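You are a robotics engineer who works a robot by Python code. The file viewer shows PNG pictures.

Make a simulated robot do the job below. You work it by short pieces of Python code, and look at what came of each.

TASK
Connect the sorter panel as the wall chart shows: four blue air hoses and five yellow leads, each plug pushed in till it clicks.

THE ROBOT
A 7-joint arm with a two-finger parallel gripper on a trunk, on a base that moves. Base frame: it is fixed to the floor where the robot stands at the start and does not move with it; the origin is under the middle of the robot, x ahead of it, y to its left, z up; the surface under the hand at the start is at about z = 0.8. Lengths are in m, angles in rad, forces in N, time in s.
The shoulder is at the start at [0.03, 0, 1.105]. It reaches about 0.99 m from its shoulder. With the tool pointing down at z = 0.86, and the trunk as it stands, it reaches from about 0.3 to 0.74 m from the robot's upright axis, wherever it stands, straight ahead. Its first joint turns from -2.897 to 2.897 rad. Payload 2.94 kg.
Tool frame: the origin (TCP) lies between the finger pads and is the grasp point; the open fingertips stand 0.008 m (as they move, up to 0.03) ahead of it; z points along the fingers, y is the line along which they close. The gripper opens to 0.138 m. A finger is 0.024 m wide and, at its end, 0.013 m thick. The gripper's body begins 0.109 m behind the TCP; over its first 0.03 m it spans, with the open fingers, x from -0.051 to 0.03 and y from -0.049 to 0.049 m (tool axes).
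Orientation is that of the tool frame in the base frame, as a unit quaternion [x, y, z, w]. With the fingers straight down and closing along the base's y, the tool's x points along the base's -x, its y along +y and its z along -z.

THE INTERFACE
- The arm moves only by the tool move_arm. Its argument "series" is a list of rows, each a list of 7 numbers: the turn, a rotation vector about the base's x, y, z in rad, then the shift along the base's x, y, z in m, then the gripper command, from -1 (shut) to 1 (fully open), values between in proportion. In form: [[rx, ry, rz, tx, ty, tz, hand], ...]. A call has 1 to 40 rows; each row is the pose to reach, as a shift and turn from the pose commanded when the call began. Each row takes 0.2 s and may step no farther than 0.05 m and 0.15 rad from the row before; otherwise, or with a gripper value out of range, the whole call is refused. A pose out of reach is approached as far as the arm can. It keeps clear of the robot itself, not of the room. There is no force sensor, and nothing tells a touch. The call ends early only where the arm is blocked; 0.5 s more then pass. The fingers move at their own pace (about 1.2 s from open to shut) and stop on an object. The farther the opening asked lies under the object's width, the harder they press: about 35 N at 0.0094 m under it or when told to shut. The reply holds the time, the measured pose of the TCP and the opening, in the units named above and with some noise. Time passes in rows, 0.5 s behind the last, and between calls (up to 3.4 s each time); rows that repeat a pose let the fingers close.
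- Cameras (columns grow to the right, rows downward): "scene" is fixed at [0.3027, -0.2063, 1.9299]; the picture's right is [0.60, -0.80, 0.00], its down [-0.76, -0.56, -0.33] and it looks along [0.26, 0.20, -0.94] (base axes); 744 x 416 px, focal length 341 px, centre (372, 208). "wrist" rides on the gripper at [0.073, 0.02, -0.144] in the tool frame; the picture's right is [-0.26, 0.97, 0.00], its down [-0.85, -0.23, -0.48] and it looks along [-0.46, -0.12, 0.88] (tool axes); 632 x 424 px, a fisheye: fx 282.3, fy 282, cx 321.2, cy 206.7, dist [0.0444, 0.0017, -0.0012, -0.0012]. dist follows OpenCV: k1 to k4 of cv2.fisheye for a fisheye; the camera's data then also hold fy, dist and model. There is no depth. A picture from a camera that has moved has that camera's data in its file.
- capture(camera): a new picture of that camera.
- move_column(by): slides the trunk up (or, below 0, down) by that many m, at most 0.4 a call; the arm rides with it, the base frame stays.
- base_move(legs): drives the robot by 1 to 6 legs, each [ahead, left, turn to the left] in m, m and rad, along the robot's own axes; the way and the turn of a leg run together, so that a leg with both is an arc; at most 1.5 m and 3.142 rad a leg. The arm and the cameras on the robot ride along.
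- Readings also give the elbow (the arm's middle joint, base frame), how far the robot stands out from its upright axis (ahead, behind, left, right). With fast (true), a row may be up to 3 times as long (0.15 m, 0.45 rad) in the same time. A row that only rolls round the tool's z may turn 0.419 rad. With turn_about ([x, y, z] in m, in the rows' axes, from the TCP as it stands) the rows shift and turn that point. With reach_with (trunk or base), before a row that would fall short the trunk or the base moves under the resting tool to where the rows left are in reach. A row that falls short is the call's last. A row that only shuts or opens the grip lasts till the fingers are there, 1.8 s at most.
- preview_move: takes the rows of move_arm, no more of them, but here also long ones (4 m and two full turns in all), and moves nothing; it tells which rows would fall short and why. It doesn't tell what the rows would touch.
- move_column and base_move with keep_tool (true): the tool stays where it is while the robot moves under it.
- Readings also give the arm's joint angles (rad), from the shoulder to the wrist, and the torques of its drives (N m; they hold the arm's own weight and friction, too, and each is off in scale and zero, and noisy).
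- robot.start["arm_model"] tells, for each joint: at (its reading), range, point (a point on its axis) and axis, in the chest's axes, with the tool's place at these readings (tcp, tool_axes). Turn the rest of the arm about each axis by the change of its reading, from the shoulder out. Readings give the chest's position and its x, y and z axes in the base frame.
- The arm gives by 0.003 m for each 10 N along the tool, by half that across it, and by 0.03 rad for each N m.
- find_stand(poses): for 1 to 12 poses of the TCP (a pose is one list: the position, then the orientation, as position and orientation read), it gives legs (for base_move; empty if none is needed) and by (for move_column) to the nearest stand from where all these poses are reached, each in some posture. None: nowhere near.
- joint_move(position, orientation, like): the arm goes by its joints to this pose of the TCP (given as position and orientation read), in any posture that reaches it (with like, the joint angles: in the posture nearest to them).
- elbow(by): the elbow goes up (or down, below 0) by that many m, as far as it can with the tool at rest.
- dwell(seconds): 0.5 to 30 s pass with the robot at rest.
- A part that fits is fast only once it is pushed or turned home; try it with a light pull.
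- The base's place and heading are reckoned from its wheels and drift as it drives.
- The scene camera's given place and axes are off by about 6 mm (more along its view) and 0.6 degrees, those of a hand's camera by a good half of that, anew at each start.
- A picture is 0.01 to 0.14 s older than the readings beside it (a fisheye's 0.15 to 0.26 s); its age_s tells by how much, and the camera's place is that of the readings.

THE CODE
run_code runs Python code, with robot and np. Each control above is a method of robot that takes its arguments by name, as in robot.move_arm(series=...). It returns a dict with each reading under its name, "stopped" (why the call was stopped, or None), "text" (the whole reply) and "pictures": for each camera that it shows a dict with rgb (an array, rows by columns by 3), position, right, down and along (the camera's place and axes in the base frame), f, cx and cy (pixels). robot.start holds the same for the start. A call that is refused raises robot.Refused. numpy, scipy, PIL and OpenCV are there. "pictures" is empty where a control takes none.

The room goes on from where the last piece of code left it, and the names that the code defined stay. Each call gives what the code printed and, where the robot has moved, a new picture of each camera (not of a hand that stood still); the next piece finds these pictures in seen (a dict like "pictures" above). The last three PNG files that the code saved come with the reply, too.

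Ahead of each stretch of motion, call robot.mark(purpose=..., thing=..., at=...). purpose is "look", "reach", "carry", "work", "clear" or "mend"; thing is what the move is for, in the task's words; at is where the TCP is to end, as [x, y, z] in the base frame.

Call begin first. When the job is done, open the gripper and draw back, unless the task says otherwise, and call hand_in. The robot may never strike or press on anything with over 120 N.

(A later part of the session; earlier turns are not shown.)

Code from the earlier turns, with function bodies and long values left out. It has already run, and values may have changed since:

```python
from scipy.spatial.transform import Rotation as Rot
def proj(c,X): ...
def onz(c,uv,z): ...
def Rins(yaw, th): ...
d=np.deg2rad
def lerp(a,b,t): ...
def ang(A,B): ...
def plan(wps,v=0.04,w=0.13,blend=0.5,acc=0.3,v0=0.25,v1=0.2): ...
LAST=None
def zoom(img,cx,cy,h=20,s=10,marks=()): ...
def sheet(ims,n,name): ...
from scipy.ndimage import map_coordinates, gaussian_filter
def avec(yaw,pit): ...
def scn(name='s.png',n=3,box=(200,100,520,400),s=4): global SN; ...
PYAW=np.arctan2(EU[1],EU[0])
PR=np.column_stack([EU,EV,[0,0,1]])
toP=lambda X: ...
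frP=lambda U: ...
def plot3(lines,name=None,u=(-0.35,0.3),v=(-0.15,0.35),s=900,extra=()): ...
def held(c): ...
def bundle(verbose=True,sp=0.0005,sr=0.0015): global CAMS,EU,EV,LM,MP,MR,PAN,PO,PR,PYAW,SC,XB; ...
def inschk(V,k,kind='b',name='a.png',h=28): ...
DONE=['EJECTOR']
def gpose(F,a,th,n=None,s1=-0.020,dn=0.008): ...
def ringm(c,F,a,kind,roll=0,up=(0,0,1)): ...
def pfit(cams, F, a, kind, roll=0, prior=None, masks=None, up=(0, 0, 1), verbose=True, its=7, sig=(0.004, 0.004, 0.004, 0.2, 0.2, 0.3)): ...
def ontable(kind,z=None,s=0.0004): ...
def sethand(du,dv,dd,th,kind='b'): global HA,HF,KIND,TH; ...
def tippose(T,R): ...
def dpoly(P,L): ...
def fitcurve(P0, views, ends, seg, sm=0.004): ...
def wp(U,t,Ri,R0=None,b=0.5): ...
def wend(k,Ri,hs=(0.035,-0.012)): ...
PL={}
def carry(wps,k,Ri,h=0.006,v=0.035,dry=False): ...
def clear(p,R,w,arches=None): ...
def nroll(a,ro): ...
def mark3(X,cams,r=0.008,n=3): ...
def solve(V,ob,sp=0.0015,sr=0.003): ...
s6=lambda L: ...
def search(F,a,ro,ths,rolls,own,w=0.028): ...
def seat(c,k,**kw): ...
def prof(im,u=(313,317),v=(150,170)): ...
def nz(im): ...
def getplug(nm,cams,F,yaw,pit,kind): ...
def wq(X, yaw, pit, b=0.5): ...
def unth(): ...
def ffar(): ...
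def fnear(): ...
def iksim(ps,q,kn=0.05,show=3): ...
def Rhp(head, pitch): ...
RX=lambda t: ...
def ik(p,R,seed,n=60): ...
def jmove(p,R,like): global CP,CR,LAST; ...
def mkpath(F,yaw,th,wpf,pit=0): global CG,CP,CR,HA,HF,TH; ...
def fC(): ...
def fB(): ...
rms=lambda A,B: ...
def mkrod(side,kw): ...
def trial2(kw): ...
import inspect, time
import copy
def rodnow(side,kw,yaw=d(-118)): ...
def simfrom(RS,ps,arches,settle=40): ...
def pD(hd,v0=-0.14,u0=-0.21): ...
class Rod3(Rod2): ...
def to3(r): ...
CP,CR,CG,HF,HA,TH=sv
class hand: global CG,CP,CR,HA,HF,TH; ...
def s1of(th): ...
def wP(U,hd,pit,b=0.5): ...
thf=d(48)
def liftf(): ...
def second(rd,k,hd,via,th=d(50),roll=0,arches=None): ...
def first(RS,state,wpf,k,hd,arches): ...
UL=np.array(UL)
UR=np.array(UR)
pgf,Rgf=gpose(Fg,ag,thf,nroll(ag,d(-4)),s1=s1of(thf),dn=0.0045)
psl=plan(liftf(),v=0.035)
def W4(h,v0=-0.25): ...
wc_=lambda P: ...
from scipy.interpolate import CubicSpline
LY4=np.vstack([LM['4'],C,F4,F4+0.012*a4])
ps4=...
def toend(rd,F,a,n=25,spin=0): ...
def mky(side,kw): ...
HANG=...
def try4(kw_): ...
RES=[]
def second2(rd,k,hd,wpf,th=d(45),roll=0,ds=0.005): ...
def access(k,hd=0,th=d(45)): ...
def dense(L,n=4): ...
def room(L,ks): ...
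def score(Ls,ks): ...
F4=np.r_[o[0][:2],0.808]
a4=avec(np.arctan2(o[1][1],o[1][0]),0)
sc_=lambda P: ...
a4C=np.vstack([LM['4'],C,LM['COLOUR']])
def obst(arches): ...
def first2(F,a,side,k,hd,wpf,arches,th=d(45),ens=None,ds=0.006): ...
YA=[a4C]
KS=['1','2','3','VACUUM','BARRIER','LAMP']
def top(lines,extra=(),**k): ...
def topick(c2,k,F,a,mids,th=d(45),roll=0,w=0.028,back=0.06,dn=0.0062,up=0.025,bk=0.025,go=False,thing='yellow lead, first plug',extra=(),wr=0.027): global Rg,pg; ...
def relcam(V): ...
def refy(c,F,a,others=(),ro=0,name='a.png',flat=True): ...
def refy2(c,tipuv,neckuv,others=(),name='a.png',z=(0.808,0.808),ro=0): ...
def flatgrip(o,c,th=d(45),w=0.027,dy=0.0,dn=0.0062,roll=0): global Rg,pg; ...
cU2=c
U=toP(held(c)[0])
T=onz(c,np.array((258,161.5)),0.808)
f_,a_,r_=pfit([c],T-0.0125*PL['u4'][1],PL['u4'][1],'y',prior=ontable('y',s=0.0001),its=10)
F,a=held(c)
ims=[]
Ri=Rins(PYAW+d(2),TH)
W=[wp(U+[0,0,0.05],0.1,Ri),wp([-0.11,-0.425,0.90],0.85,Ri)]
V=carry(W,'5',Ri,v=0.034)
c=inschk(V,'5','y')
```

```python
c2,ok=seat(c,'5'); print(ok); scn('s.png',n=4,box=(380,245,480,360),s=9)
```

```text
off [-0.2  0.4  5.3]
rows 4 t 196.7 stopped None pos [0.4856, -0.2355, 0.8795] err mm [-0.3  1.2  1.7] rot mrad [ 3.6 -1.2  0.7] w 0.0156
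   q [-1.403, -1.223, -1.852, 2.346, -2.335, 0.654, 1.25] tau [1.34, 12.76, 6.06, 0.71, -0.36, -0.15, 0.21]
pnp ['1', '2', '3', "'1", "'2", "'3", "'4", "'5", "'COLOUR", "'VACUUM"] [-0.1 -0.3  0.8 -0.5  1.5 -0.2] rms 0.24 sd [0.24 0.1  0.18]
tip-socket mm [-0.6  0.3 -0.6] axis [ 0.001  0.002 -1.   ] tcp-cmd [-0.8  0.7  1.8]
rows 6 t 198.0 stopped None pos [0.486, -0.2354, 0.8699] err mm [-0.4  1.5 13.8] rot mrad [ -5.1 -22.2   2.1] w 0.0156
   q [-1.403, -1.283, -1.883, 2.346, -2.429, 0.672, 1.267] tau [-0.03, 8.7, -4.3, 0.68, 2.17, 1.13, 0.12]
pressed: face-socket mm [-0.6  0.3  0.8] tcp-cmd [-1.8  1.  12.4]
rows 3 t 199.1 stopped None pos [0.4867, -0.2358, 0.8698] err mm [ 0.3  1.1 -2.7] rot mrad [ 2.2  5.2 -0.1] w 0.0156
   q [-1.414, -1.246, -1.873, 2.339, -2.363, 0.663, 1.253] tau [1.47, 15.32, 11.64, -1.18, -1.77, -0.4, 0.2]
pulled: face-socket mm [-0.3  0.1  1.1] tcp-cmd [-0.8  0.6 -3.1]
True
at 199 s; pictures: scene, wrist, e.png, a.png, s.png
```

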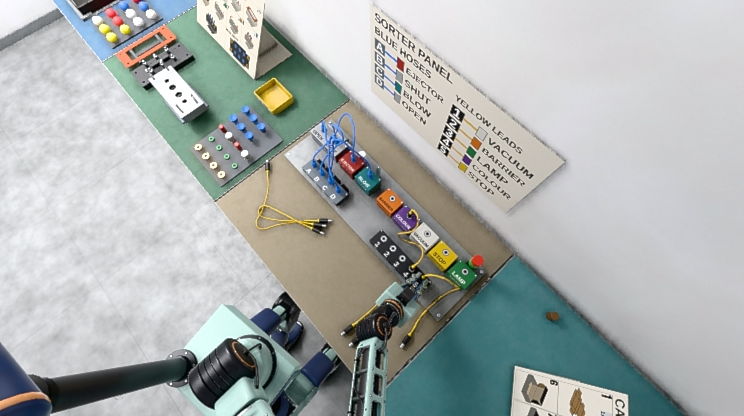

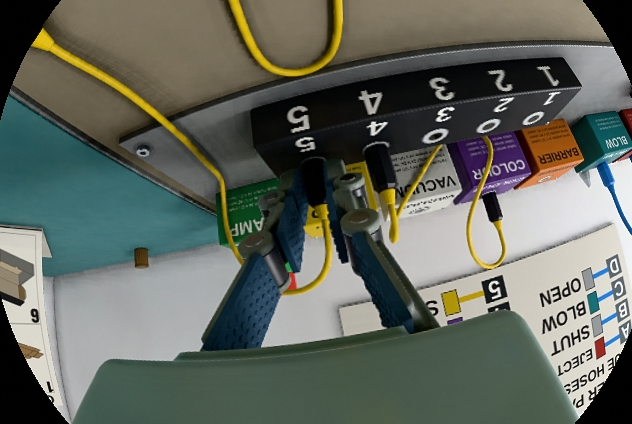

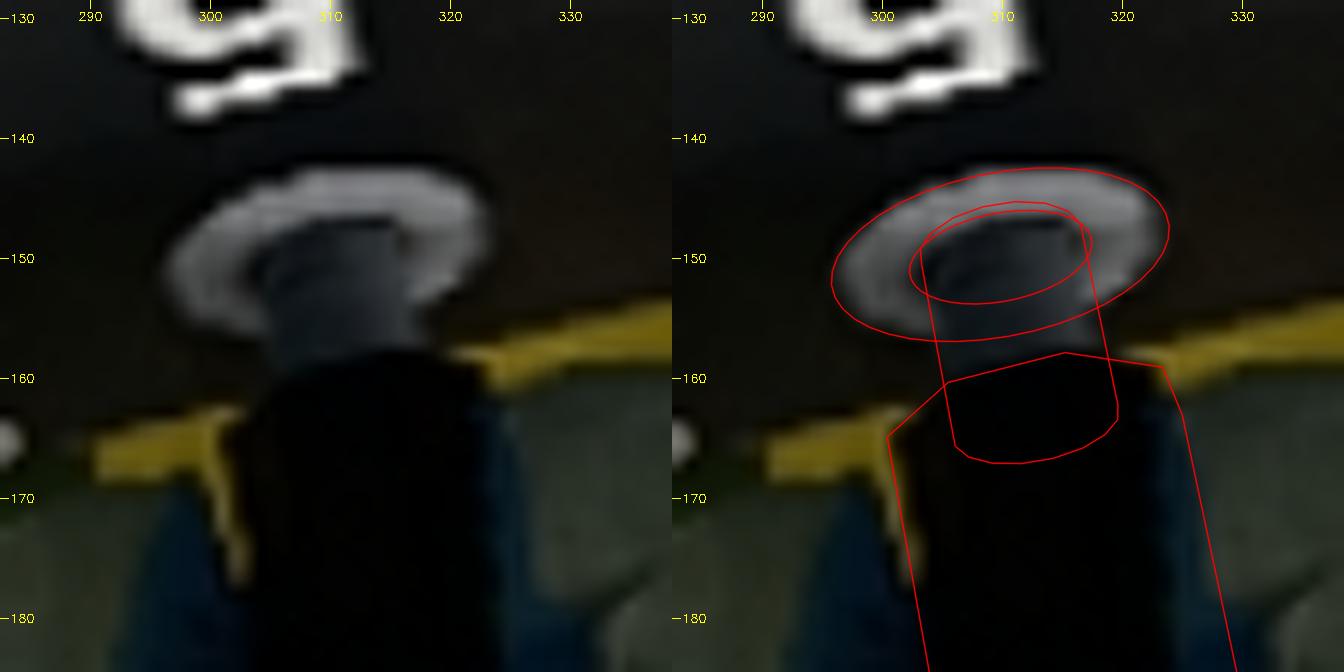

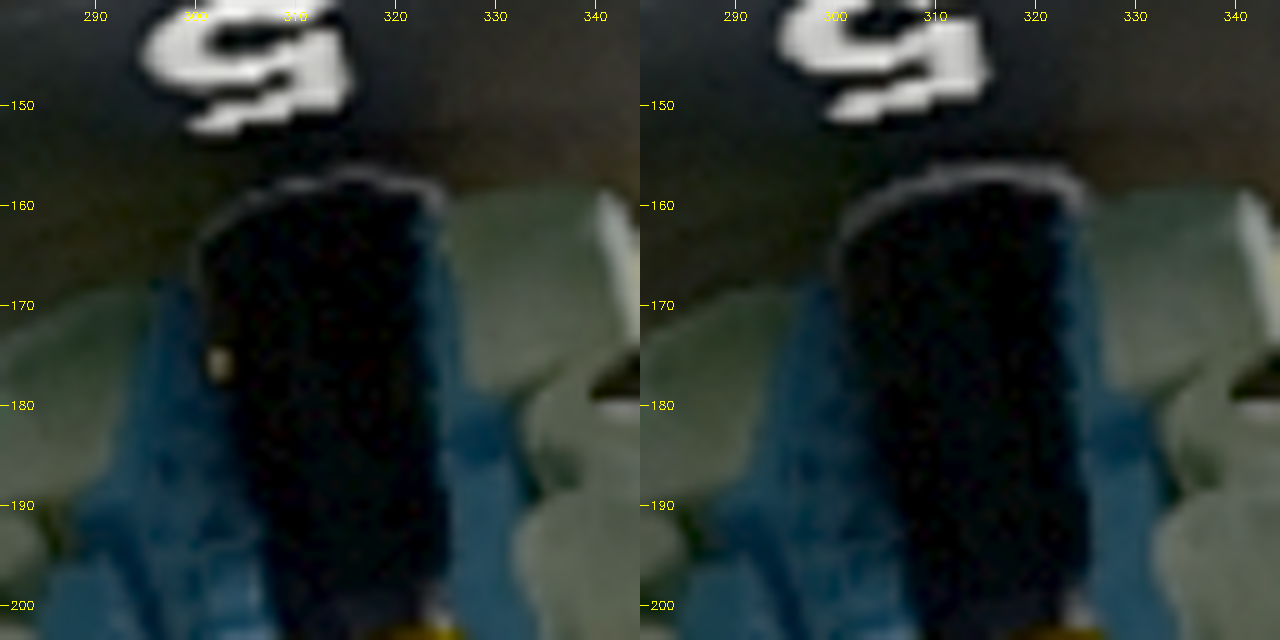

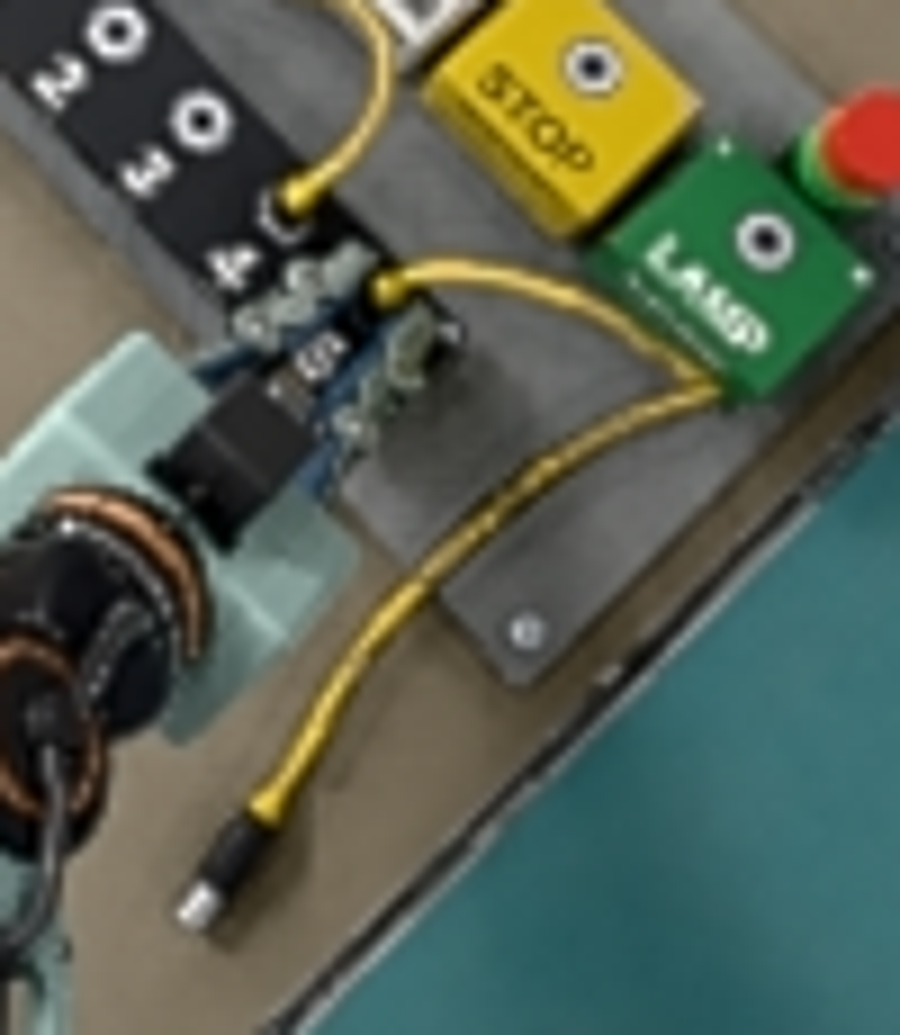

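```python
DONE.append('5'); c52=c2; HF5=HF.copy()
sc_=lambda P:[(380+p[0]/9-0.445,245+p[1]/9-0.445) for p in P]
t_,n_=sc_([(190,922),(278,790)]); o=refy2(SN,t_,n_); F5=np.r_[o[0][:2],0.808]; a5=avec(np.arctan2(o[1][1],o[1][0]),0); print(toP(F5),a5@PR)
vs=[(SN,sc_([(420,273),(470,268),(530,282),(590,305),(640,338),(690,372),(712,390),(670,402),(610,428),(540,472),(480,525),(420,590),(360,660),(315,730)])),(c2,[(328,235),(327,262),(318,280),(300,290),(286,292),(240,260),(229,235),(226,205),(221,178),(205,157),(180,134),(150,110),(115,84),(80,63),(55,48)])]
A=LM['5']+[0,0,0.03]
G=CubicSpline([0,.08,.2,.36,.5,.64,.8,1],np.vstack([A,frP([[0.004,-0.405,0.9],[0.03,-0.44,0.91],[0.06,-0.49,0.86],[0.04,-0.5,0.815],[-0.01,-0.48,0.81],[-0.08,-0.48,0.81]]),F5-0.03*a5]))(np.linspace(0,1,21))
C=fitcurve(G,vs,{0:(A,0.0005),1:(A+[0,0,0.021],0.004),20:(F5-0.03*a5,0.001),19:(F5-0.051*a5,0.003)},0.0212); LY5=np.vstack([LM['5'],C,F5,F5+0.012*a5]); print(toP(LY5).round(3).tolist())
Fu3,au3=held(cU2); pu3,Ru3=gpose(np.r_[Fu3[:2],0.808],avec(np.arctan2(au3[1],au3[0]),0),d(45),s1=s1of(d(45)),dn=0.0062)
with hand(pu3,Ru3,np.r_[Fu3[:2],0.808],d(45)):
    Ri5=Rins(PYAW+d(2),TH); ps5=[(CP,CR,-1)]+plan([wp(U+[0,0,0.05],0.1,Ri5),wp([-0.11,-0.425,0.90],0.85,Ri5)]+wend('5',Ri5),v=0.05); HFu=HF.copy(); HAu=HA.copy()
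HA48=np.array([np.sin(thf),0,np.cos(thf)]); HF48=np.array([0.0066,-0.0003,0.0392]); F4s=LY4[-2]; a4s=(LY4[-1]-LY4[-2])/0.012
def tryboth(kw_):
    r5=mky(-1,kw_); r5.drive(ps5,HFu,HAu,settle=25,ds=0.007); e5=rms(r5.line(),LY5)*1e3
    if e5>40: return e5,99,99,kw_,r5
    rd=mky(1,kw_); rd.drive([(pgf_,Rgf,-1)]+psl[3::4]+ps4[:1],HF48,HA48,settle=30,ds=0.008); eh=np.sqrt((dpoly(HANG,proj(SN,rd.line()))**2).mean())
    rd.drive(ps4,HF48,HA48,settle=15,ds=0.008); toend(rd,F4s,a4s); return e5,rms(rd.line(),LY4)*1e3,eh,kw_,r5
pgf_=pgf; rng=np.random.default_rng(3); t0=time.time(); RES2=[]
while time.time()-t0<150:
    EI=np.exp(rng.uniform(np.log(9e-5),np.log(3e-4))); kw_=dict(EI=EI,ty=np.exp(rng.uniform(np.log(1e-5),np.log(3e-4))),mp=rng.uniform(0.003,0.014),rho=0.03,mu=np.exp(rng.uniform(np.log(0.08),np.log(0.8))),tw=np.exp(rng.uniform(np.log(0.5),np.log(2.5))),neck=rng.choice([1,2,4,30]))
    RES2.append(tryboth(kw_))
RES2.sort(key=lambda r:r[0]+0.4*r[1]+3*r[2]); print(len(RES2))
for r in RES2[:8]: print('%.1f %.1f %.1f'%r[:3],{k:float('%.3g'%v) for k,v in r[3].items()})
plot3([r[4].line() for r in RES2[:7]]+[LY5],'b.png',u=(-0.25,0.2),v=(-0.6,-0.3),s=1400);
```

```text
len 0.0523
F [ 0.3164 -0.307   0.8091] tip [ 0.3039 -0.307   0.8095] yaw -179.9 pit 1.8 roll -9.7 sd [0.55 0.71 2.65] [ 5.5  1.8 10.3] res 7.6
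[-0.1753 -0.5036  0.808 ] [-0.9826 -0.1859  0.    ]
cost 16.8 len 0.4198204269376218
[[-0.0, -0.402, 0.835], [-0.0, -0.402, 0.865], [0.002, -0.402, 0.887], [0.01, -0.407, 0.905], [0.021, -0.42, 0.915], [0.031, -0.438, 0.917], [0.039, -0.456, 0.911], [0.046, -0.472, 0.899], [0.054, -0.485, 0.884], [0.06, -0.494, 0.866], [0.062, -0.498, 0.846], [0.057, -0.495, 0.827], [0.043, -0.489, 0.814], [0.023, -0.485, 0.808], [0.002, -0.483, 0.808], [-0.019, -0.481, 0.808], [-0.041, -0.481, 0.809], [-0.062, -0.482, 0.808], [-0.083, -0.484, 0.807], [-0.104, -0.488, 0.807], [-0.125, -0.493, 0.807], [-0.146, -0.498, 0.808], [-0.175, -0.504, 0.808], [-0.187, -0.506, 0.808]]
107
21.6 42.8 2.0 {'EI': 0.000112, 'ty': 8.5e-05, 'mp': 0.00588, 'rho': 0.03, 'mu': 0.0932, 'tw': 2.5, 'neck': 30.0}
22.7 43.1 3.2 {'EI': 9.33e-05, 'ty': 0.000111, 'mp': 0.00712, 'rho': 0.03, 'mu': 0.0986, 'tw': 1.45, 'neck': 30.0}
25.5 41.3 2.6 {'EI': 0.00013, 'ty': 0.000145, 'mp': 0.00343, 'rho': 0.03, 'mu': 0.123, 'tw': 1.78, 'neck': 4.0}
21.9 57.9 2.2 {'EI': 0.00014, 'ty': 5.97e-05, 'mp': 0.00479, 'rho': 0.03, 'mu': 0.103, 'tw': 1.59, 'neck': 30.0}
30.6 43.5 1.4 {'EI': 0.000103, 'ty': 3.02e-05, 'mp': 0.00361, 'rho': 0.03, 'mu': 0.137, 'tw': 1.63, 'neck': 30.0}
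25.4 57.5 1.6 {'EI': 0.000158, 'ty': 2.52e-05, 'mp': 0.00946, 'rho': 0.03, 'mu': 0.128, 'tw': 1.18, 'neck': 30.0}
23.0 57.6 2.5 {'EI': 0.000151, 'ty': 9e-05, 'mp': 0.00515, 'rho': 0.03, 'mu': 0.22, 'tw': 1.42, 'neck': 30.0}
29.2 44.7 2.3 {'EI': 9.33e-05, 'ty': 8.93e-05, 'mp': 0.00372, 'rho': 0.03, 'mu': 0.082, 'tw': 1.95, 'neck': 4.0}
at 199 s; pictures: a.png, b.png
```

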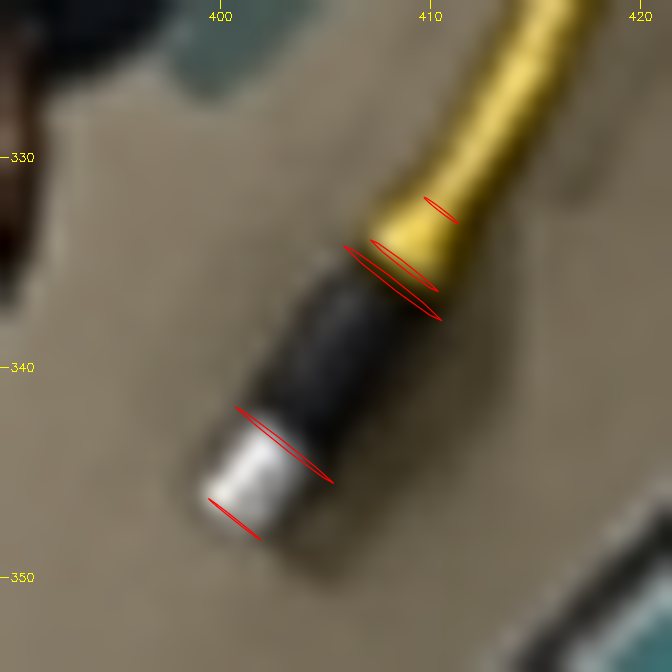

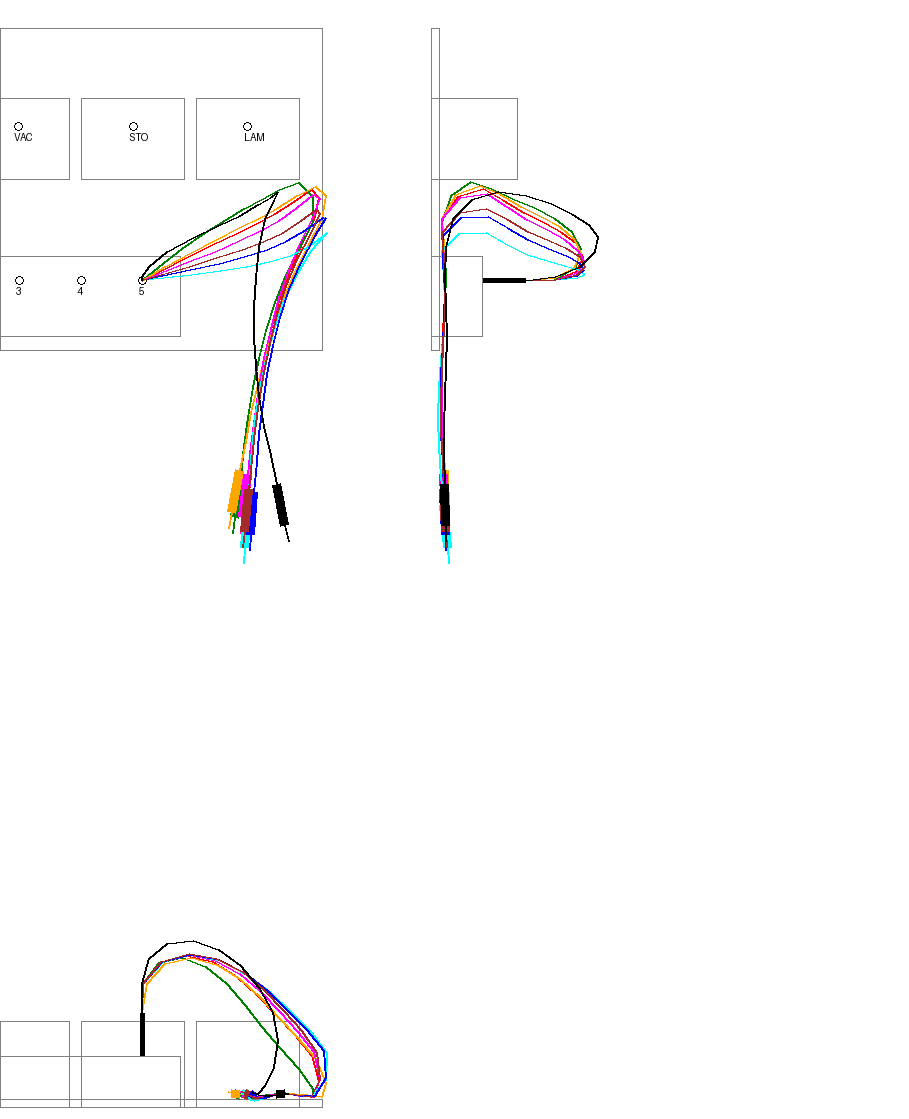

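```python
EYK=[RES2[0][3],RES2[6][3],dict(EI=0.00018,ty=1e-4,mp=0.008,rho=0.03,mu=0.3,tw=0.8,neck=30),RES[0][3]]
R5=[]
for kw_ in EYK:
    r5=mky(-1,kw_); r5.caps,r5.capr=obst(YA); r5.drive(ps5,HFu,HAu,settle=25,ds=0.007); toend(r5,F5,a5); R5.append(r5); print(rms(r5.line(),LY5)*1e3)
U5=toP(F5); TR=[]; t0=time.time(); KS=['1','2','3','VACUUM','BARRIER','LAMP']
for u2,u3,h in [([-0.08,-0.48,0.90],[0.06,-0.45,0.905],5),([-0.08,-0.48,0.90],[0.06,-0.45,0.905],-20),([-0.08,-0.48,0.90],[0.06,-0.45,0.905],30),([-0.08,-0.47,0.93],[0.04,-0.40,0.94],5),([-0.08,-0.47,0.93],[0.04,-0.40,0.94],-20),([-0.08,-0.47,0.93],[0.04,-0.40,0.94],30),([-0.1,-0.45,0.94],[0.05,-0.33,0.95],5),([-0.08,-0.47,0.91],[0.19,-0.41,0.915],5),([-0.1,-0.46,1.0],[0.04,-0.39,1.04],5)]:
    o=[second2(r,'STOP',h,lambda Ri:[wp(U5+[0,0,0.05],0.1,Ri),wp(u2,0.8,Ri),wp(u3,1,Ri)],ds=0.006) for r in R5]; s_=score([r.line() for r in o],KS); TR.append((s_.mean(),u2,u3,h,o)); print(u2,u3,h,s_.round(1))
print(time.time()-t0); sheet([top([r.line() for r in t[4]],u=(-0.12,0.22),s=1000) for t in TR],3,'a.png')
```

```text
20.52935571615415
20.283144586248387
21.630671497184615
20.379564834885798
[-0.08, -0.48, 0.9] [0.06, -0.45, 0.905] 5 [9.6 8.1 0.5 1.6]
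[-0.08, -0.48, 0.9] [0.06, -0.45, 0.905] -20 [9.3 6.8 0.3 0.5]
[-0.08, -0.48, 0.9] [0.06, -0.45, 0.905] 30 [7.8 1.8 1.5 1. ]
[-0.08, -0.47, 0.93] [0.04, -0.4, 0.94] 5 [0.2 5.3 0.5 1.7]
[-0.08, -0.47, 0.93] [0.04, -0.4, 0.94] -20 [0.  1.2 0.2 1.7]
[-0.08, -0.47, 0.93] [0.04, -0.4, 0.94] 30 [0.7 0.  1.  1.6]
[-0.1, -0.45, 0.94] [0.05, -0.33, 0.95] 5 [ 7.8  6.3 10.5  2. ]
[-0.08, -0.47, 0.91] [0.19, -0.41, 0.915] 5 [8.6 4.1 0.3 1.5]
[-0.1, -0.46, 1.0] [0.04, -0.39, 1.04] 5 [2.5 1.8 0.2 0. ]
60.75644564628601
at 199 s; pictures: a.png
```

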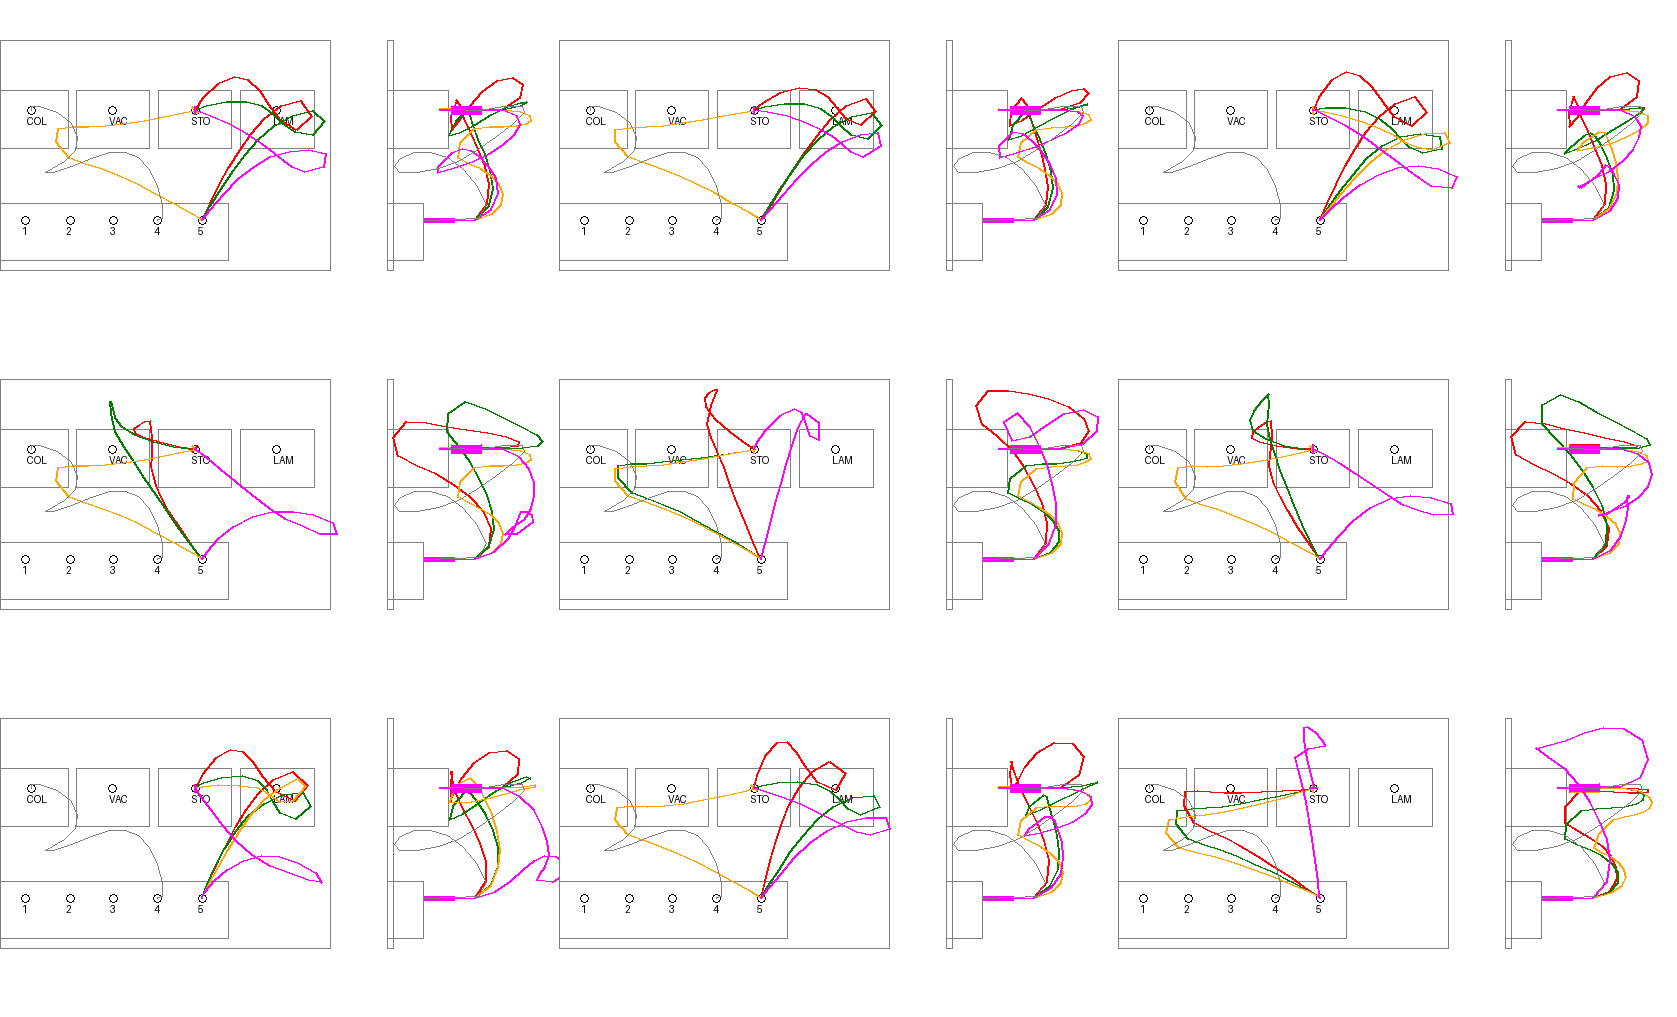

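```python
GC=np.array([[[0,.019,0.012],[0,.023,-.11]],[[0,-.019,0.012],[0,-.023,-.11]],[[0,-.02,-.14],[0,.02,-.14]],[[0,0,-.17],[0,0,-.3]]]); GR=np.array([.012,.012,.032,.048])
def drive1(s,poses,HF,HA,ds=0.006,settle=25):
    M=np.column_stack([-HA,np.cross(np.cross(HA,[0,1,0]),HA),np.zeros(3)]); M[:,1]/=np.linalg.norm(M[:,1]); M[:,2]=np.cross(M[:,0],M[:,1]); s.hist=[]
    for a,b in zip(poses[:-1],poses[1:]):
        n=int(max(np.linalg.norm(b[0]-a[0]),0.2*ang(a[1],b[1]))/ds)+1
        for t in np.arange(1,n+1)/n:
            p,R,_=lerp(a,b,t); s.gc=(p+GC@R.T,GR,2,s.n); s.step(p+R@HF,R@M)
        s.hist.append(s.P.copy())
    for _ in range(settle): s.step(s.p0,s.R0,it=3)
    return s
Rod3.drive=drive1
pC4,RC4=gpose(F4,a4,d(45),s1=s1of(d(45)),dn=0.0062)
with hand(pC4,RC4,F4,d(45)):
    Ri_=Rins(PYAW+d(-15),TH); psC4=[(CP,CR,-1)]+plan([wp([-0.2,-0.16,0.85],0.1,Ri_),wp([-0.07,-0.21,0.905],0.8,Ri_),wp([0.195,-0.22,0.91],1,Ri_)]+wend('COLOUR',Ri_),v=0.05); HFc=HF.copy(); HAc=HA.copy()
def tryall(kw_):
    r5=mky(-1,kw_); r5.drive(ps5,HFu,HAu,settle=25,ds=0.007); e5=rms(r5.line(),LY5)*1e3
    if e5>38: return e5,99,99,99,kw_,r5
    rd=mky(1,kw_); rd.drive([(pgf_,Rgf,-1)]+psl[3::4]+ps4[:1],HF48,HA48,settle=30,ds=0.008); eh=np.sqrt((dpoly(HANG,proj(SN,rd.line()))**2).mean())
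    rd.drive(ps4,HF48,HA48,settle=15,ds=0.008); toend(rd,F4s,a4s); e4=rms(rd.line(),LY4)*1e3
    rd.drive2(psC4,HFc,HAc,ds=0.007,settle=15); return e5,e4,eh,rms(rd.line()[:-1],a4C)*1e3,kw_,r5
rng=np.random.default_rng(4); t0=time.time(); RES3=[]
def draw_():
    EI=np.exp(rng.uniform(np.log(8e-5),np.log(2.2e-4))); return dict(EI=EI,ty=np.exp(rng.uniform(np.log(1e-5),np.log(3e-4))),mp=rng.uniform(0.002,0.012),rho=0.03,mu=np.exp(rng.uniform(np.log(0.08),np.log(0.8))),tw=np.exp(rng.uniform(np.log(0.4),np.log(2.5))),neck=rng.choice([2,4,30]))
while time.time()-t0<165: RES3.append(tryall(draw_()))
key=lambda r:r[0]+0.5*r[1]+3*r[2]+0.7*r[3]
RES3.sort(key=key); print(len(RES3))
for r in RES3[:10]: print('%.1f %.1f %.1f %.1f'%r[:4],{k:float('%.3g'%v) for k,v in r[4].items()})
```

```text
67
29.9 45.0 2.1 16.7 {'EI': 9.86e-05, 'ty': 0.000285, 'mp': 0.00671, 'rho': 0.03, 'mu': 0.219, 'tw': 0.457, 'neck': 4.0}
27.7 59.6 3.7 20.1 {'EI': 0.00017, 'ty': 0.000234, 'mp': 0.00602, 'rho': 0.03, 'mu': 0.21, 'tw': 0.519, 'neck': 2.0}
30.5 57.6 1.4 30.9 {'EI': 0.000134, 'ty': 3.64e-05, 'mp': 0.00939, 'rho': 0.03, 'mu': 0.122, 'tw': 0.674, 'neck': 30.0}
25.8 61.4 2.2 33.0 {'EI': 0.000162, 'ty': 6e-05, 'mp': 0.00905, 'rho': 0.03, 'mu': 0.098, 'tw': 1.3, 'neck': 4.0}
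32.2 62.2 3.8 20.2 {'EI': 0.000177, 'ty': 8.29e-05, 'mp': 0.00438, 'rho': 0.03, 'mu': 0.256, 'tw': 0.456, 'neck': 2.0}
23.1 58.4 4.2 34.8 {'EI': 0.000159, 'ty': 2.33e-05, 'mp': 0.00252, 'rho': 0.03, 'mu': 0.169, 'tw': 0.572, 'neck': 30.0}
35.0 61.1 2.5 25.1 {'EI': 0.000124, 'ty': 5.6e-05, 'mp': 0.00717, 'rho': 0.03, 'mu': 0.0977, 'tw': 0.631, 'neck': 2.0}
32.2 63.8 3.0 26.8 {'EI': 0.000183, 'ty': 1.67e-05, 'mp': 0.00867, 'rho': 0.03, 'mu': 0.0981, 'tw': 1.32, 'neck': 2.0}
27.1 59.8 3.5 35.4 {'EI': 0.000219, 'ty': 4.9e-05, 'mp': 0.0109, 'rho': 0.03, 'mu': 0.0914, 'tw': 0.673, 'neck': 4.0}
30.3 64.3 2.9 30.8 {'EI': 0.000208, 'ty': 5.69e-05, 'mp': 0.0118, 'rho': 0.03, 'mu': 0.0964, 'tw': 1.22, 'neck': 2.0}
at 199 s; pictures: none, as the robot has not moved
```

```python
EYK=[RES3[0][4],RES3[1][4],RES3[3][4],RES2[0][3],RES[0][3],RES[2][3]]
R5=[]
for kw_ in EYK:
    r5=mky(-1,kw_); r5.caps,r5.capr=obst(YA); r5.drive(ps5,HFu,HAu,settle=25,ds=0.007); toend(r5,F5,a5); r5.gc=None; R5.append(r5); print(round(rms(r5.line(),LY5)*1e3),end=' ')
def second2(rd,k,hd,wpf,th=d(45),roll=0,ds=0.006,settle=35):
    rd=copy.deepcopy(rd); F,a=rd.free(); p,R=gpose(F,a,th,nroll(a,d(roll)),s1=s1of(th),dn=0.007)
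    with hand(p,R,F,th):
        Ri=Rins(PYAW+d(hd),th); ps=[(CP,CR,-1)]+plan(wpf(Ri)+wend(k,Ri),v=0.05); rd.drive2(ps,HF,HA,ds=ds,settle=settle)
    return rd
TR=[]; t0=time.time()
def ev5(u2,t2,u3,h):
    o=[second2(r,'STOP',h,lambda Ri:[wp(U5+[0,0,0.035],0.05,Ri),wp(u2,t2,Ri),wp(u3,1,Ri)],ds=0.007) for r in R5]; s_=score([r.line() for r in o],KS); TR.append((s_.mean(),u2,t2,u3,h,o)); print(np.round(u2,2),round(t2,1),np.round(u3,3),h,s_.round(1))
for a_ in [([-0.08,-0.49,0.86],0.6,[0.04,-0.46,0.885],45),([-0.08,-0.49,0.86],0.6,[0.04,-0.46,0.885],65),([-0.08,-0.49,0.86],0.6,[0.04,-0.46,0.885],20),([-0.06,-0.47,0.86],0.9,[0.03,-0.45,0.88],45),([-0.12,-0.45,0.9],0.9,[0.0,-0.44,0.92],45),([-0.12,-0.56,0.87],0.8,[0.03,-0.54,0.89],45),([-0.12,-0.56,0.87],0.8,[0.03,-0.54,0.89],10),([-0.12,-0.40,0.9],0.8,[0.0,-0.34,0.93],45),([-0.12,-0.40,0.9],0.8,[0.0,-0.34,0.93],0),([-0.1,-0.47,0.93],0.8,[0.04,-0.41,0.94],50),([-0.1,-0.47,0.93],0.8,[0.04,-0.41,0.94],-25),([-0.1,-0.47,0.98],0.8,[0.16,-0.42,1.02],0),([-0.1,-0.47,0.98],0.8,[0.2,-0.40,0.98],-20)]:
    ev5(*a_)
print(time.time()-t0); TR.sort(key=lambda r:r[0]); sheet([top([r.line() for r in t[5]],u=(-0.12,0.22),s=1000) for t in TR[:6]],3,'a.png')
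```

```text
24 26 26 21 20 32 [-0.08 -0.49  0.86] 0.6 [ 0.04  -0.46   0.885] 45 [1.2 0.6 2.8 6.5 1.3 1.7]
[-0.08 -0.49  0.86] 0.6 [ 0.04  -0.46   0.885] 65 [2.2 1.6 3.1 4.4 1.7 0. ]
[-0.08 -0.49  0.86] 0.6 [ 0.04  -0.46   0.885] 20 [0.7 0.4 2.3 4.  1.3 2.1]
[-0.06 -0.47  0.86] 0.9 [ 0.03 -0.45  0.88] 45 [1.  0.6 2.9 0.  1.  2.3]
[-0.12 -0.45  0.9 ] 0.9 [ 0.   -0.44  0.92] 45 [1.5 0.4 0.9 6.1 1.  0. ]
[-0.12 -0.56  0.87] 0.8 [ 0.03 -0.54  0.89] 45 [2.2 0.5 6.8 0.  0.9 0.7]
[-0.12 -0.56  0.87] 0.8 [ 0.03 -0.54  0.89] 10 [1.2 1.  1.7 8.9 0.6 1.5]
[-0.12 -0.4   0.9 ] 0.8 [ 0.   -0.34  0.93] 45 [1.1 2.  2.3 7.7 0.7 1.2]
[-0.12 -0.4   0.9 ] 0.8 [ 0.   -0.34  0.93] 0 [2.2 1.5 1.4 1.7 0.4 0. ]
[-0.1  -0.47  0.93] 0.8 [ 0.04 -0.41  0.94] 50 [0.  0.  8.3 4.  2.  0.6]
[-0.1  -0.47  0.93] 0.8 [ 0.04 -0.41  0.94] -25 [0.  0.  8.7 0.  5.1 2.1]
[-0.1  -0.47  0.98] 0.8 [ 0.16 -0.42  1.02] 0 [0.  3.6 1.7 1.5 1.6 1.7]
[-0.1  -0.47  0.98] 0.8 [ 0.2  -0.4   0.98] -20 [0.  0.  1.  1.7 2.8 1.8]
142.28306436538696
at 199 s; pictures: a.png
```

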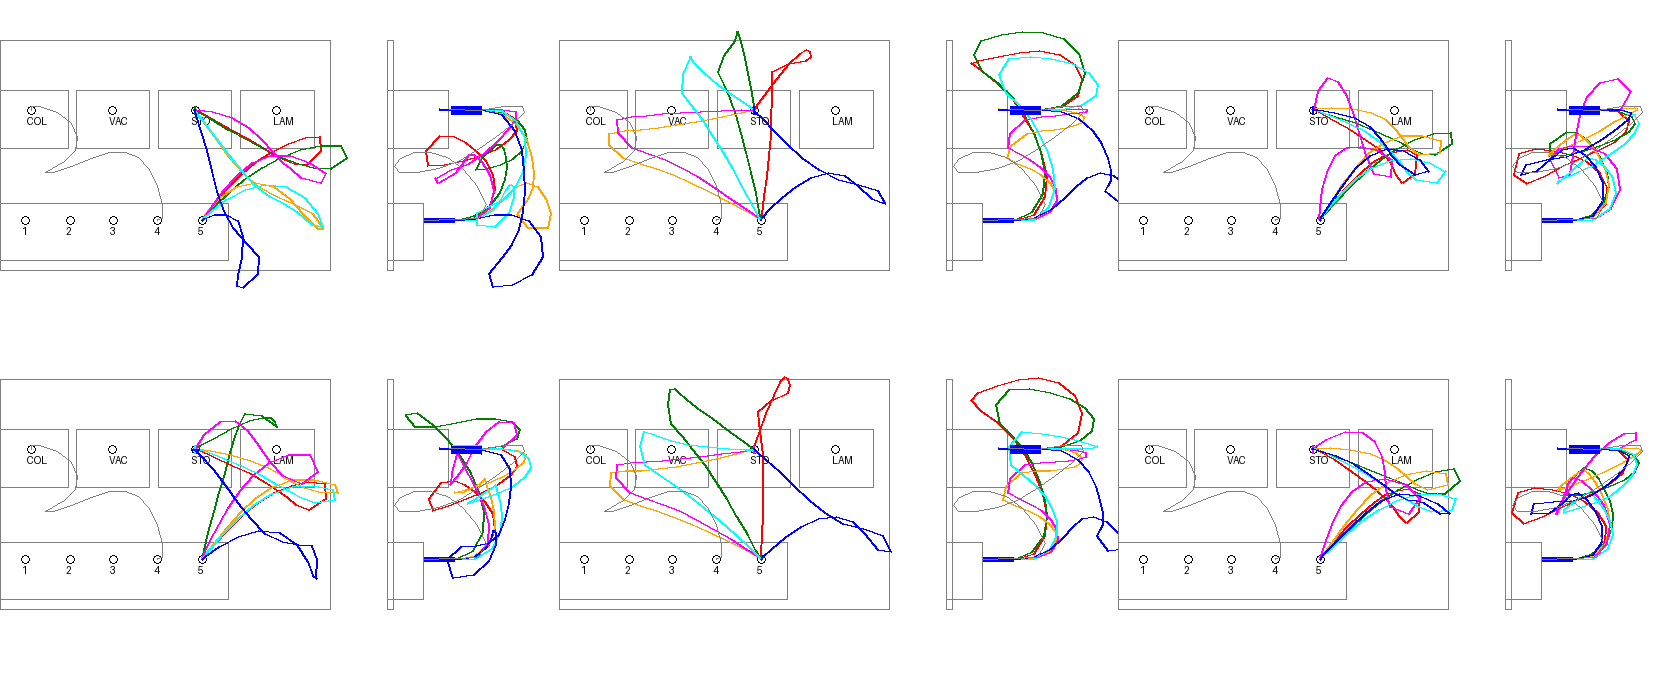

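```python
TR=[]; ev5([-0.07,-0.48,0.86],0.85,[0.03,-0.455,0.885],30); ev5([-0.07,-0.48,0.86],0.85,[0.03,-0.455,0.885],10); ev5([-0.07,-0.49,0.88],0.85,[0.03,-0.46,0.905],30)
ims=[top([r.line() for r in t[5]],u=(-0.2,0.2),s=1000) for t in TR]
for r in TR[0][5][:3]: n=len(r.hist); ims.append(top([r.hist[int(i)] for i in np.linspace(0.45*n,n-1,7)],u=(-0.2,0.2),s=1000))
sheet(ims,3,'a.png')
ps=topick(c52,'5',F5,a5,[([-0.10,-0.46,0.93],0.55)],w=0.03,back=0.05,wr=0.026,extra=[LY5[:-4]])
```

```text
[-0.07 -0.48  0.86] 0.8 [ 0.03  -0.455  0.885] 30 [0.8 0.4 2.6 9.2 1.1 1.9]
[-0.07 -0.48  0.86] 0.8 [ 0.03  -0.455  0.885] 10 [0.6 0.5 3.1 7.1 1.9 2.4]
[-0.07 -0.49  0.88] 0.8 [ 0.03  -0.46   0.905] 30 [0.7 0.4 3.4 9.5 1.5 1.5]
15 every row is in reach
min clear [finger-box, body-box, plugs, cables] [44.3 84.5 30.8 27.6] at [ 0 12  0 12] of 13 max reach 0.612
grip [ 2.3 47.5 40.3 25.6]
[[-1.38 -1.23 -1.85  2.36 -2.35  0.66  1.25  0.  ]
 [-1.38 -0.85 -1.81  2.29 -1.52  0.52  0.73  0.  ]
 [-1.55 -0.9  -1.81  1.99 -1.06  1.05  0.3   0.  ]
 [-1.83 -1.   -1.99  1.67 -0.97  1.48  0.15  0.  ]
 [-2.08 -1.17 -2.19  1.35 -0.97  1.8   0.03  0.  ]
 [-2.11 -1.27 -2.27  1.33 -1.01  1.8   0.03  0.  ]]
[-2.11 -1.27 -2.27  1.33 -1.01  1.8   0.03  0.  ]
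at 199 s; pictures: scene, wrist, a.png
```

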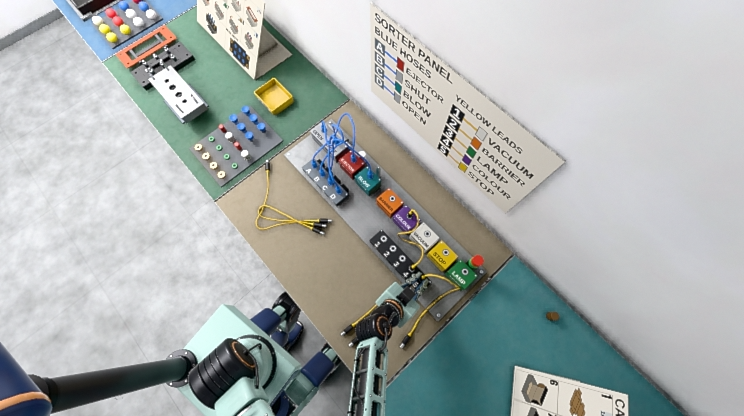

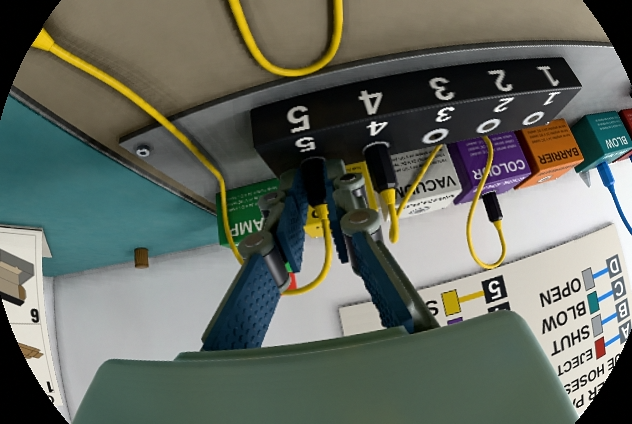

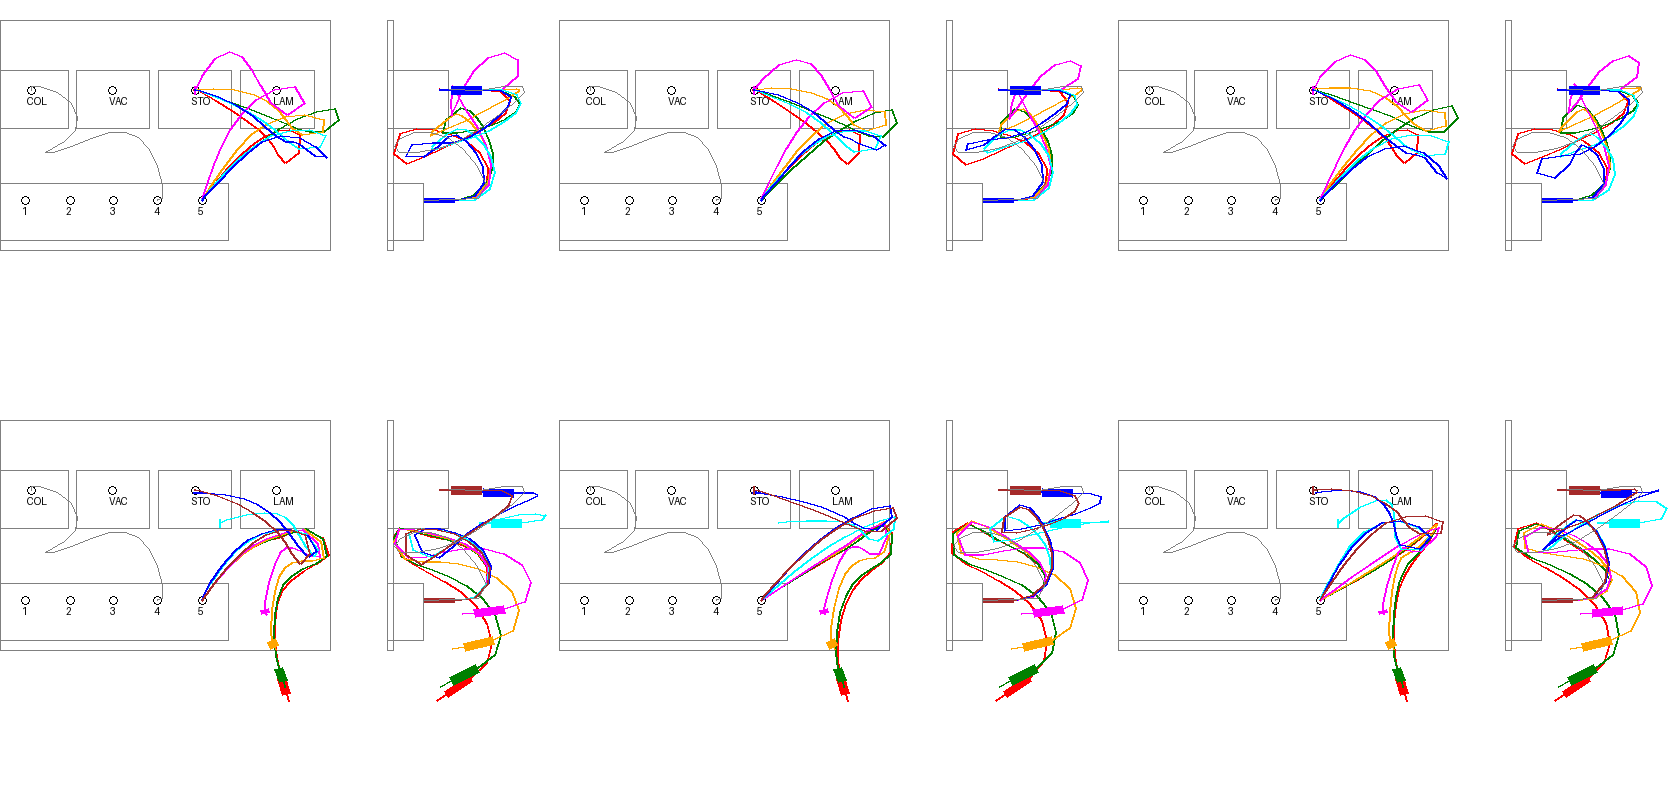

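```python
V=topick(c52,'5',F5,a5,[([-0.10,-0.46,0.93],0.55)],w=0.03,back=0.05,wr=0.026,extra=[LY5[:-4]],go=True,thing='yellow lead, second plug'); c=relcam(V)
def autoref(c,F,a,name='a.png',rng=9):
    # slide the expected outline over the picture: dark body, yellow cone
    im=c['rgb'].astype(float); Y=(im[...,0]+im[...,1])/2-im[...,2]; Gy=im.mean(2); e1=np.cross([0,0,1],a); best=None
    body=np.array([[s,t] for s in np.linspace(-0.026,-0.002,9) for t in (-0.006,-0.003,0,0.003,0.006)]); cone=np.array([[s,t] for s in (-0.033,-0.036) for t in (-0.003,0,0.003)]+[[s,0] for s in (-0.04,-0.045)]); tip=np.array([[s,t] for s in (0.003,0.006,0.009) for t in (-0.002,0,0.002)])
    P=np.vstack([body,cone,tip]); nb=len(body); nc=nb+len(cone)
    for dy in np.deg2rad(np.arange(-10,11,2.5)):
        a_=Rot.from_rotvec([0,0,dy]).apply(a); e_=np.cross([0,0,1],a_); e_/=np.linalg.norm(e_)
        for ds in np.arange(-rng,rng+1)*1e-3:
            Fs=F-0.018*a+0.018*a_+ds*a_+np.arange(-rng,rng+1)[:,None]*1e-3*e_; X=Fs[:,None]+P[None,:,:1]*a_+P[None,:,1:]*e_+[0,0,0.002]; uv=proj(c,X); co=[uv[...,1],uv[...,0]]
            g=map_coordinates(Gy,co,order=1); y=map_coordinates(Y,co,order=1); sc=-g[:,:nb].mean(1)+0.6*y[:,nb:nc].mean(1)-y[:,:nb].mean(1)+0.3*g[:,nc:].mean(1); j=sc.argmax()
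            if best is None or sc[j]>best[0]: best=(sc[j],Fs[j],a_)
    o=pfit([c],best[1],best[2],'y',prior=ontable('y',s=0.0001),its=10)
    sheet([zoom(c['rgb'],*proj(c,o[0]-0.015*o[1]),h=48,s=7,marks=ringm(c,o[0],o[1],'y',o[2]))],1,name); print('shift mm',((o[0]-F)*1e3).round(1)); return o
o=autoref(c,F5,a5)
```

```text
15 every row is in reach
min clear [finger-box, body-box, plugs, cables] [44.3 84.5 30.8 27.6] at [ 0 12  0 12] of 13 max reach 0.612
grip [ 2.3 47.5 40.3 25.6]
rows 15 t 202.9 stopped None pos [0.3675, -0.3061, 0.8731] err mm [ 1.2  0.8 -0.2] rot mrad [1.5 5.  2.5] w 0.0291
   q [-2.147, -1.215, -2.251, 1.269, -0.97, 1.883, -0.01] tau [0.88, 22.4, 4.45, -2.06, -0.11, 1.53, 0.19]
F [ 0.3174 -0.3067  0.8082] tip [ 0.3049 -0.3069  0.8073] yaw -179.2 pit -3.7 roll -1.7 sd [0.08 0.08 0.1 ] [0.3 0.1 1.1] res 3.8
shift mm [1.  0.2 0.2]
at 203 s; pictures: scene, wrist, a.png
```

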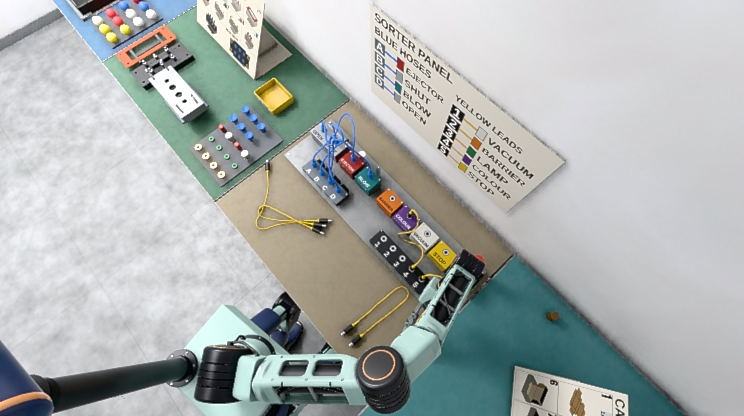

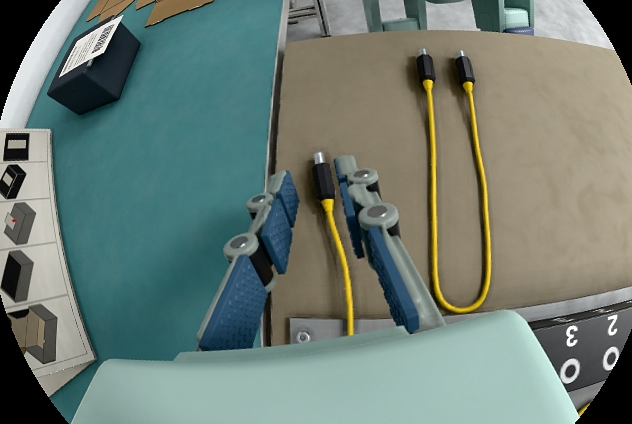

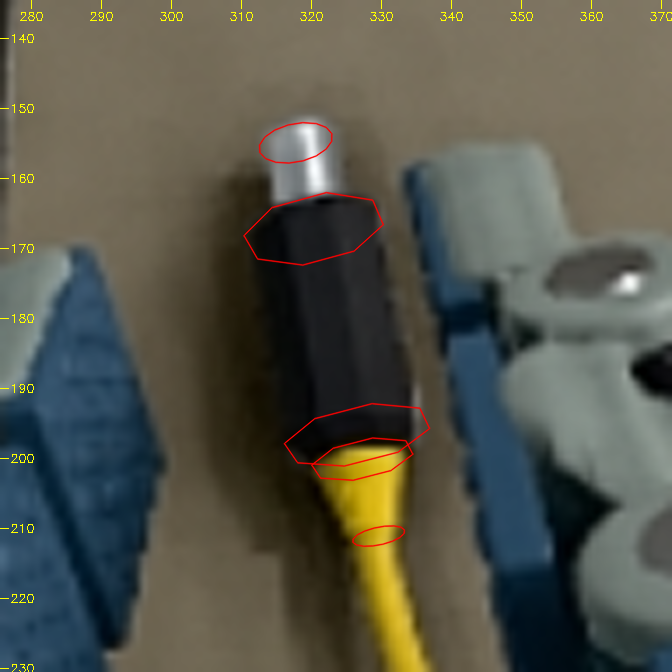

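```python
cU3=c; V,c=flatgrip(o,c,w=0.028,dy=0.0002)
```

```text
[ 2.2 46.1 39.2 65.3]
rows 7 t 204.9 stopped None pos [0.3502, -0.3059, 0.8312] err mm [0.6 0.1 0.6] rot mrad [-2.1  3.1  2.5] w 0.0163
   q [-2.121, -1.262, -2.274, 1.33, -1.011, 1.806, 0.021] tau [0.64, 21.16, 4.45, -2.44, 0.07, 1.43, 0.14]
no sockets seen
F in tool [ 0.0066 -0.0005  0.0389] theta 45.0 ay 0.000
du,dv [-0.4 -1.4] dd -1.4
at 205 s; pictures: scene, wrist, a.png
```

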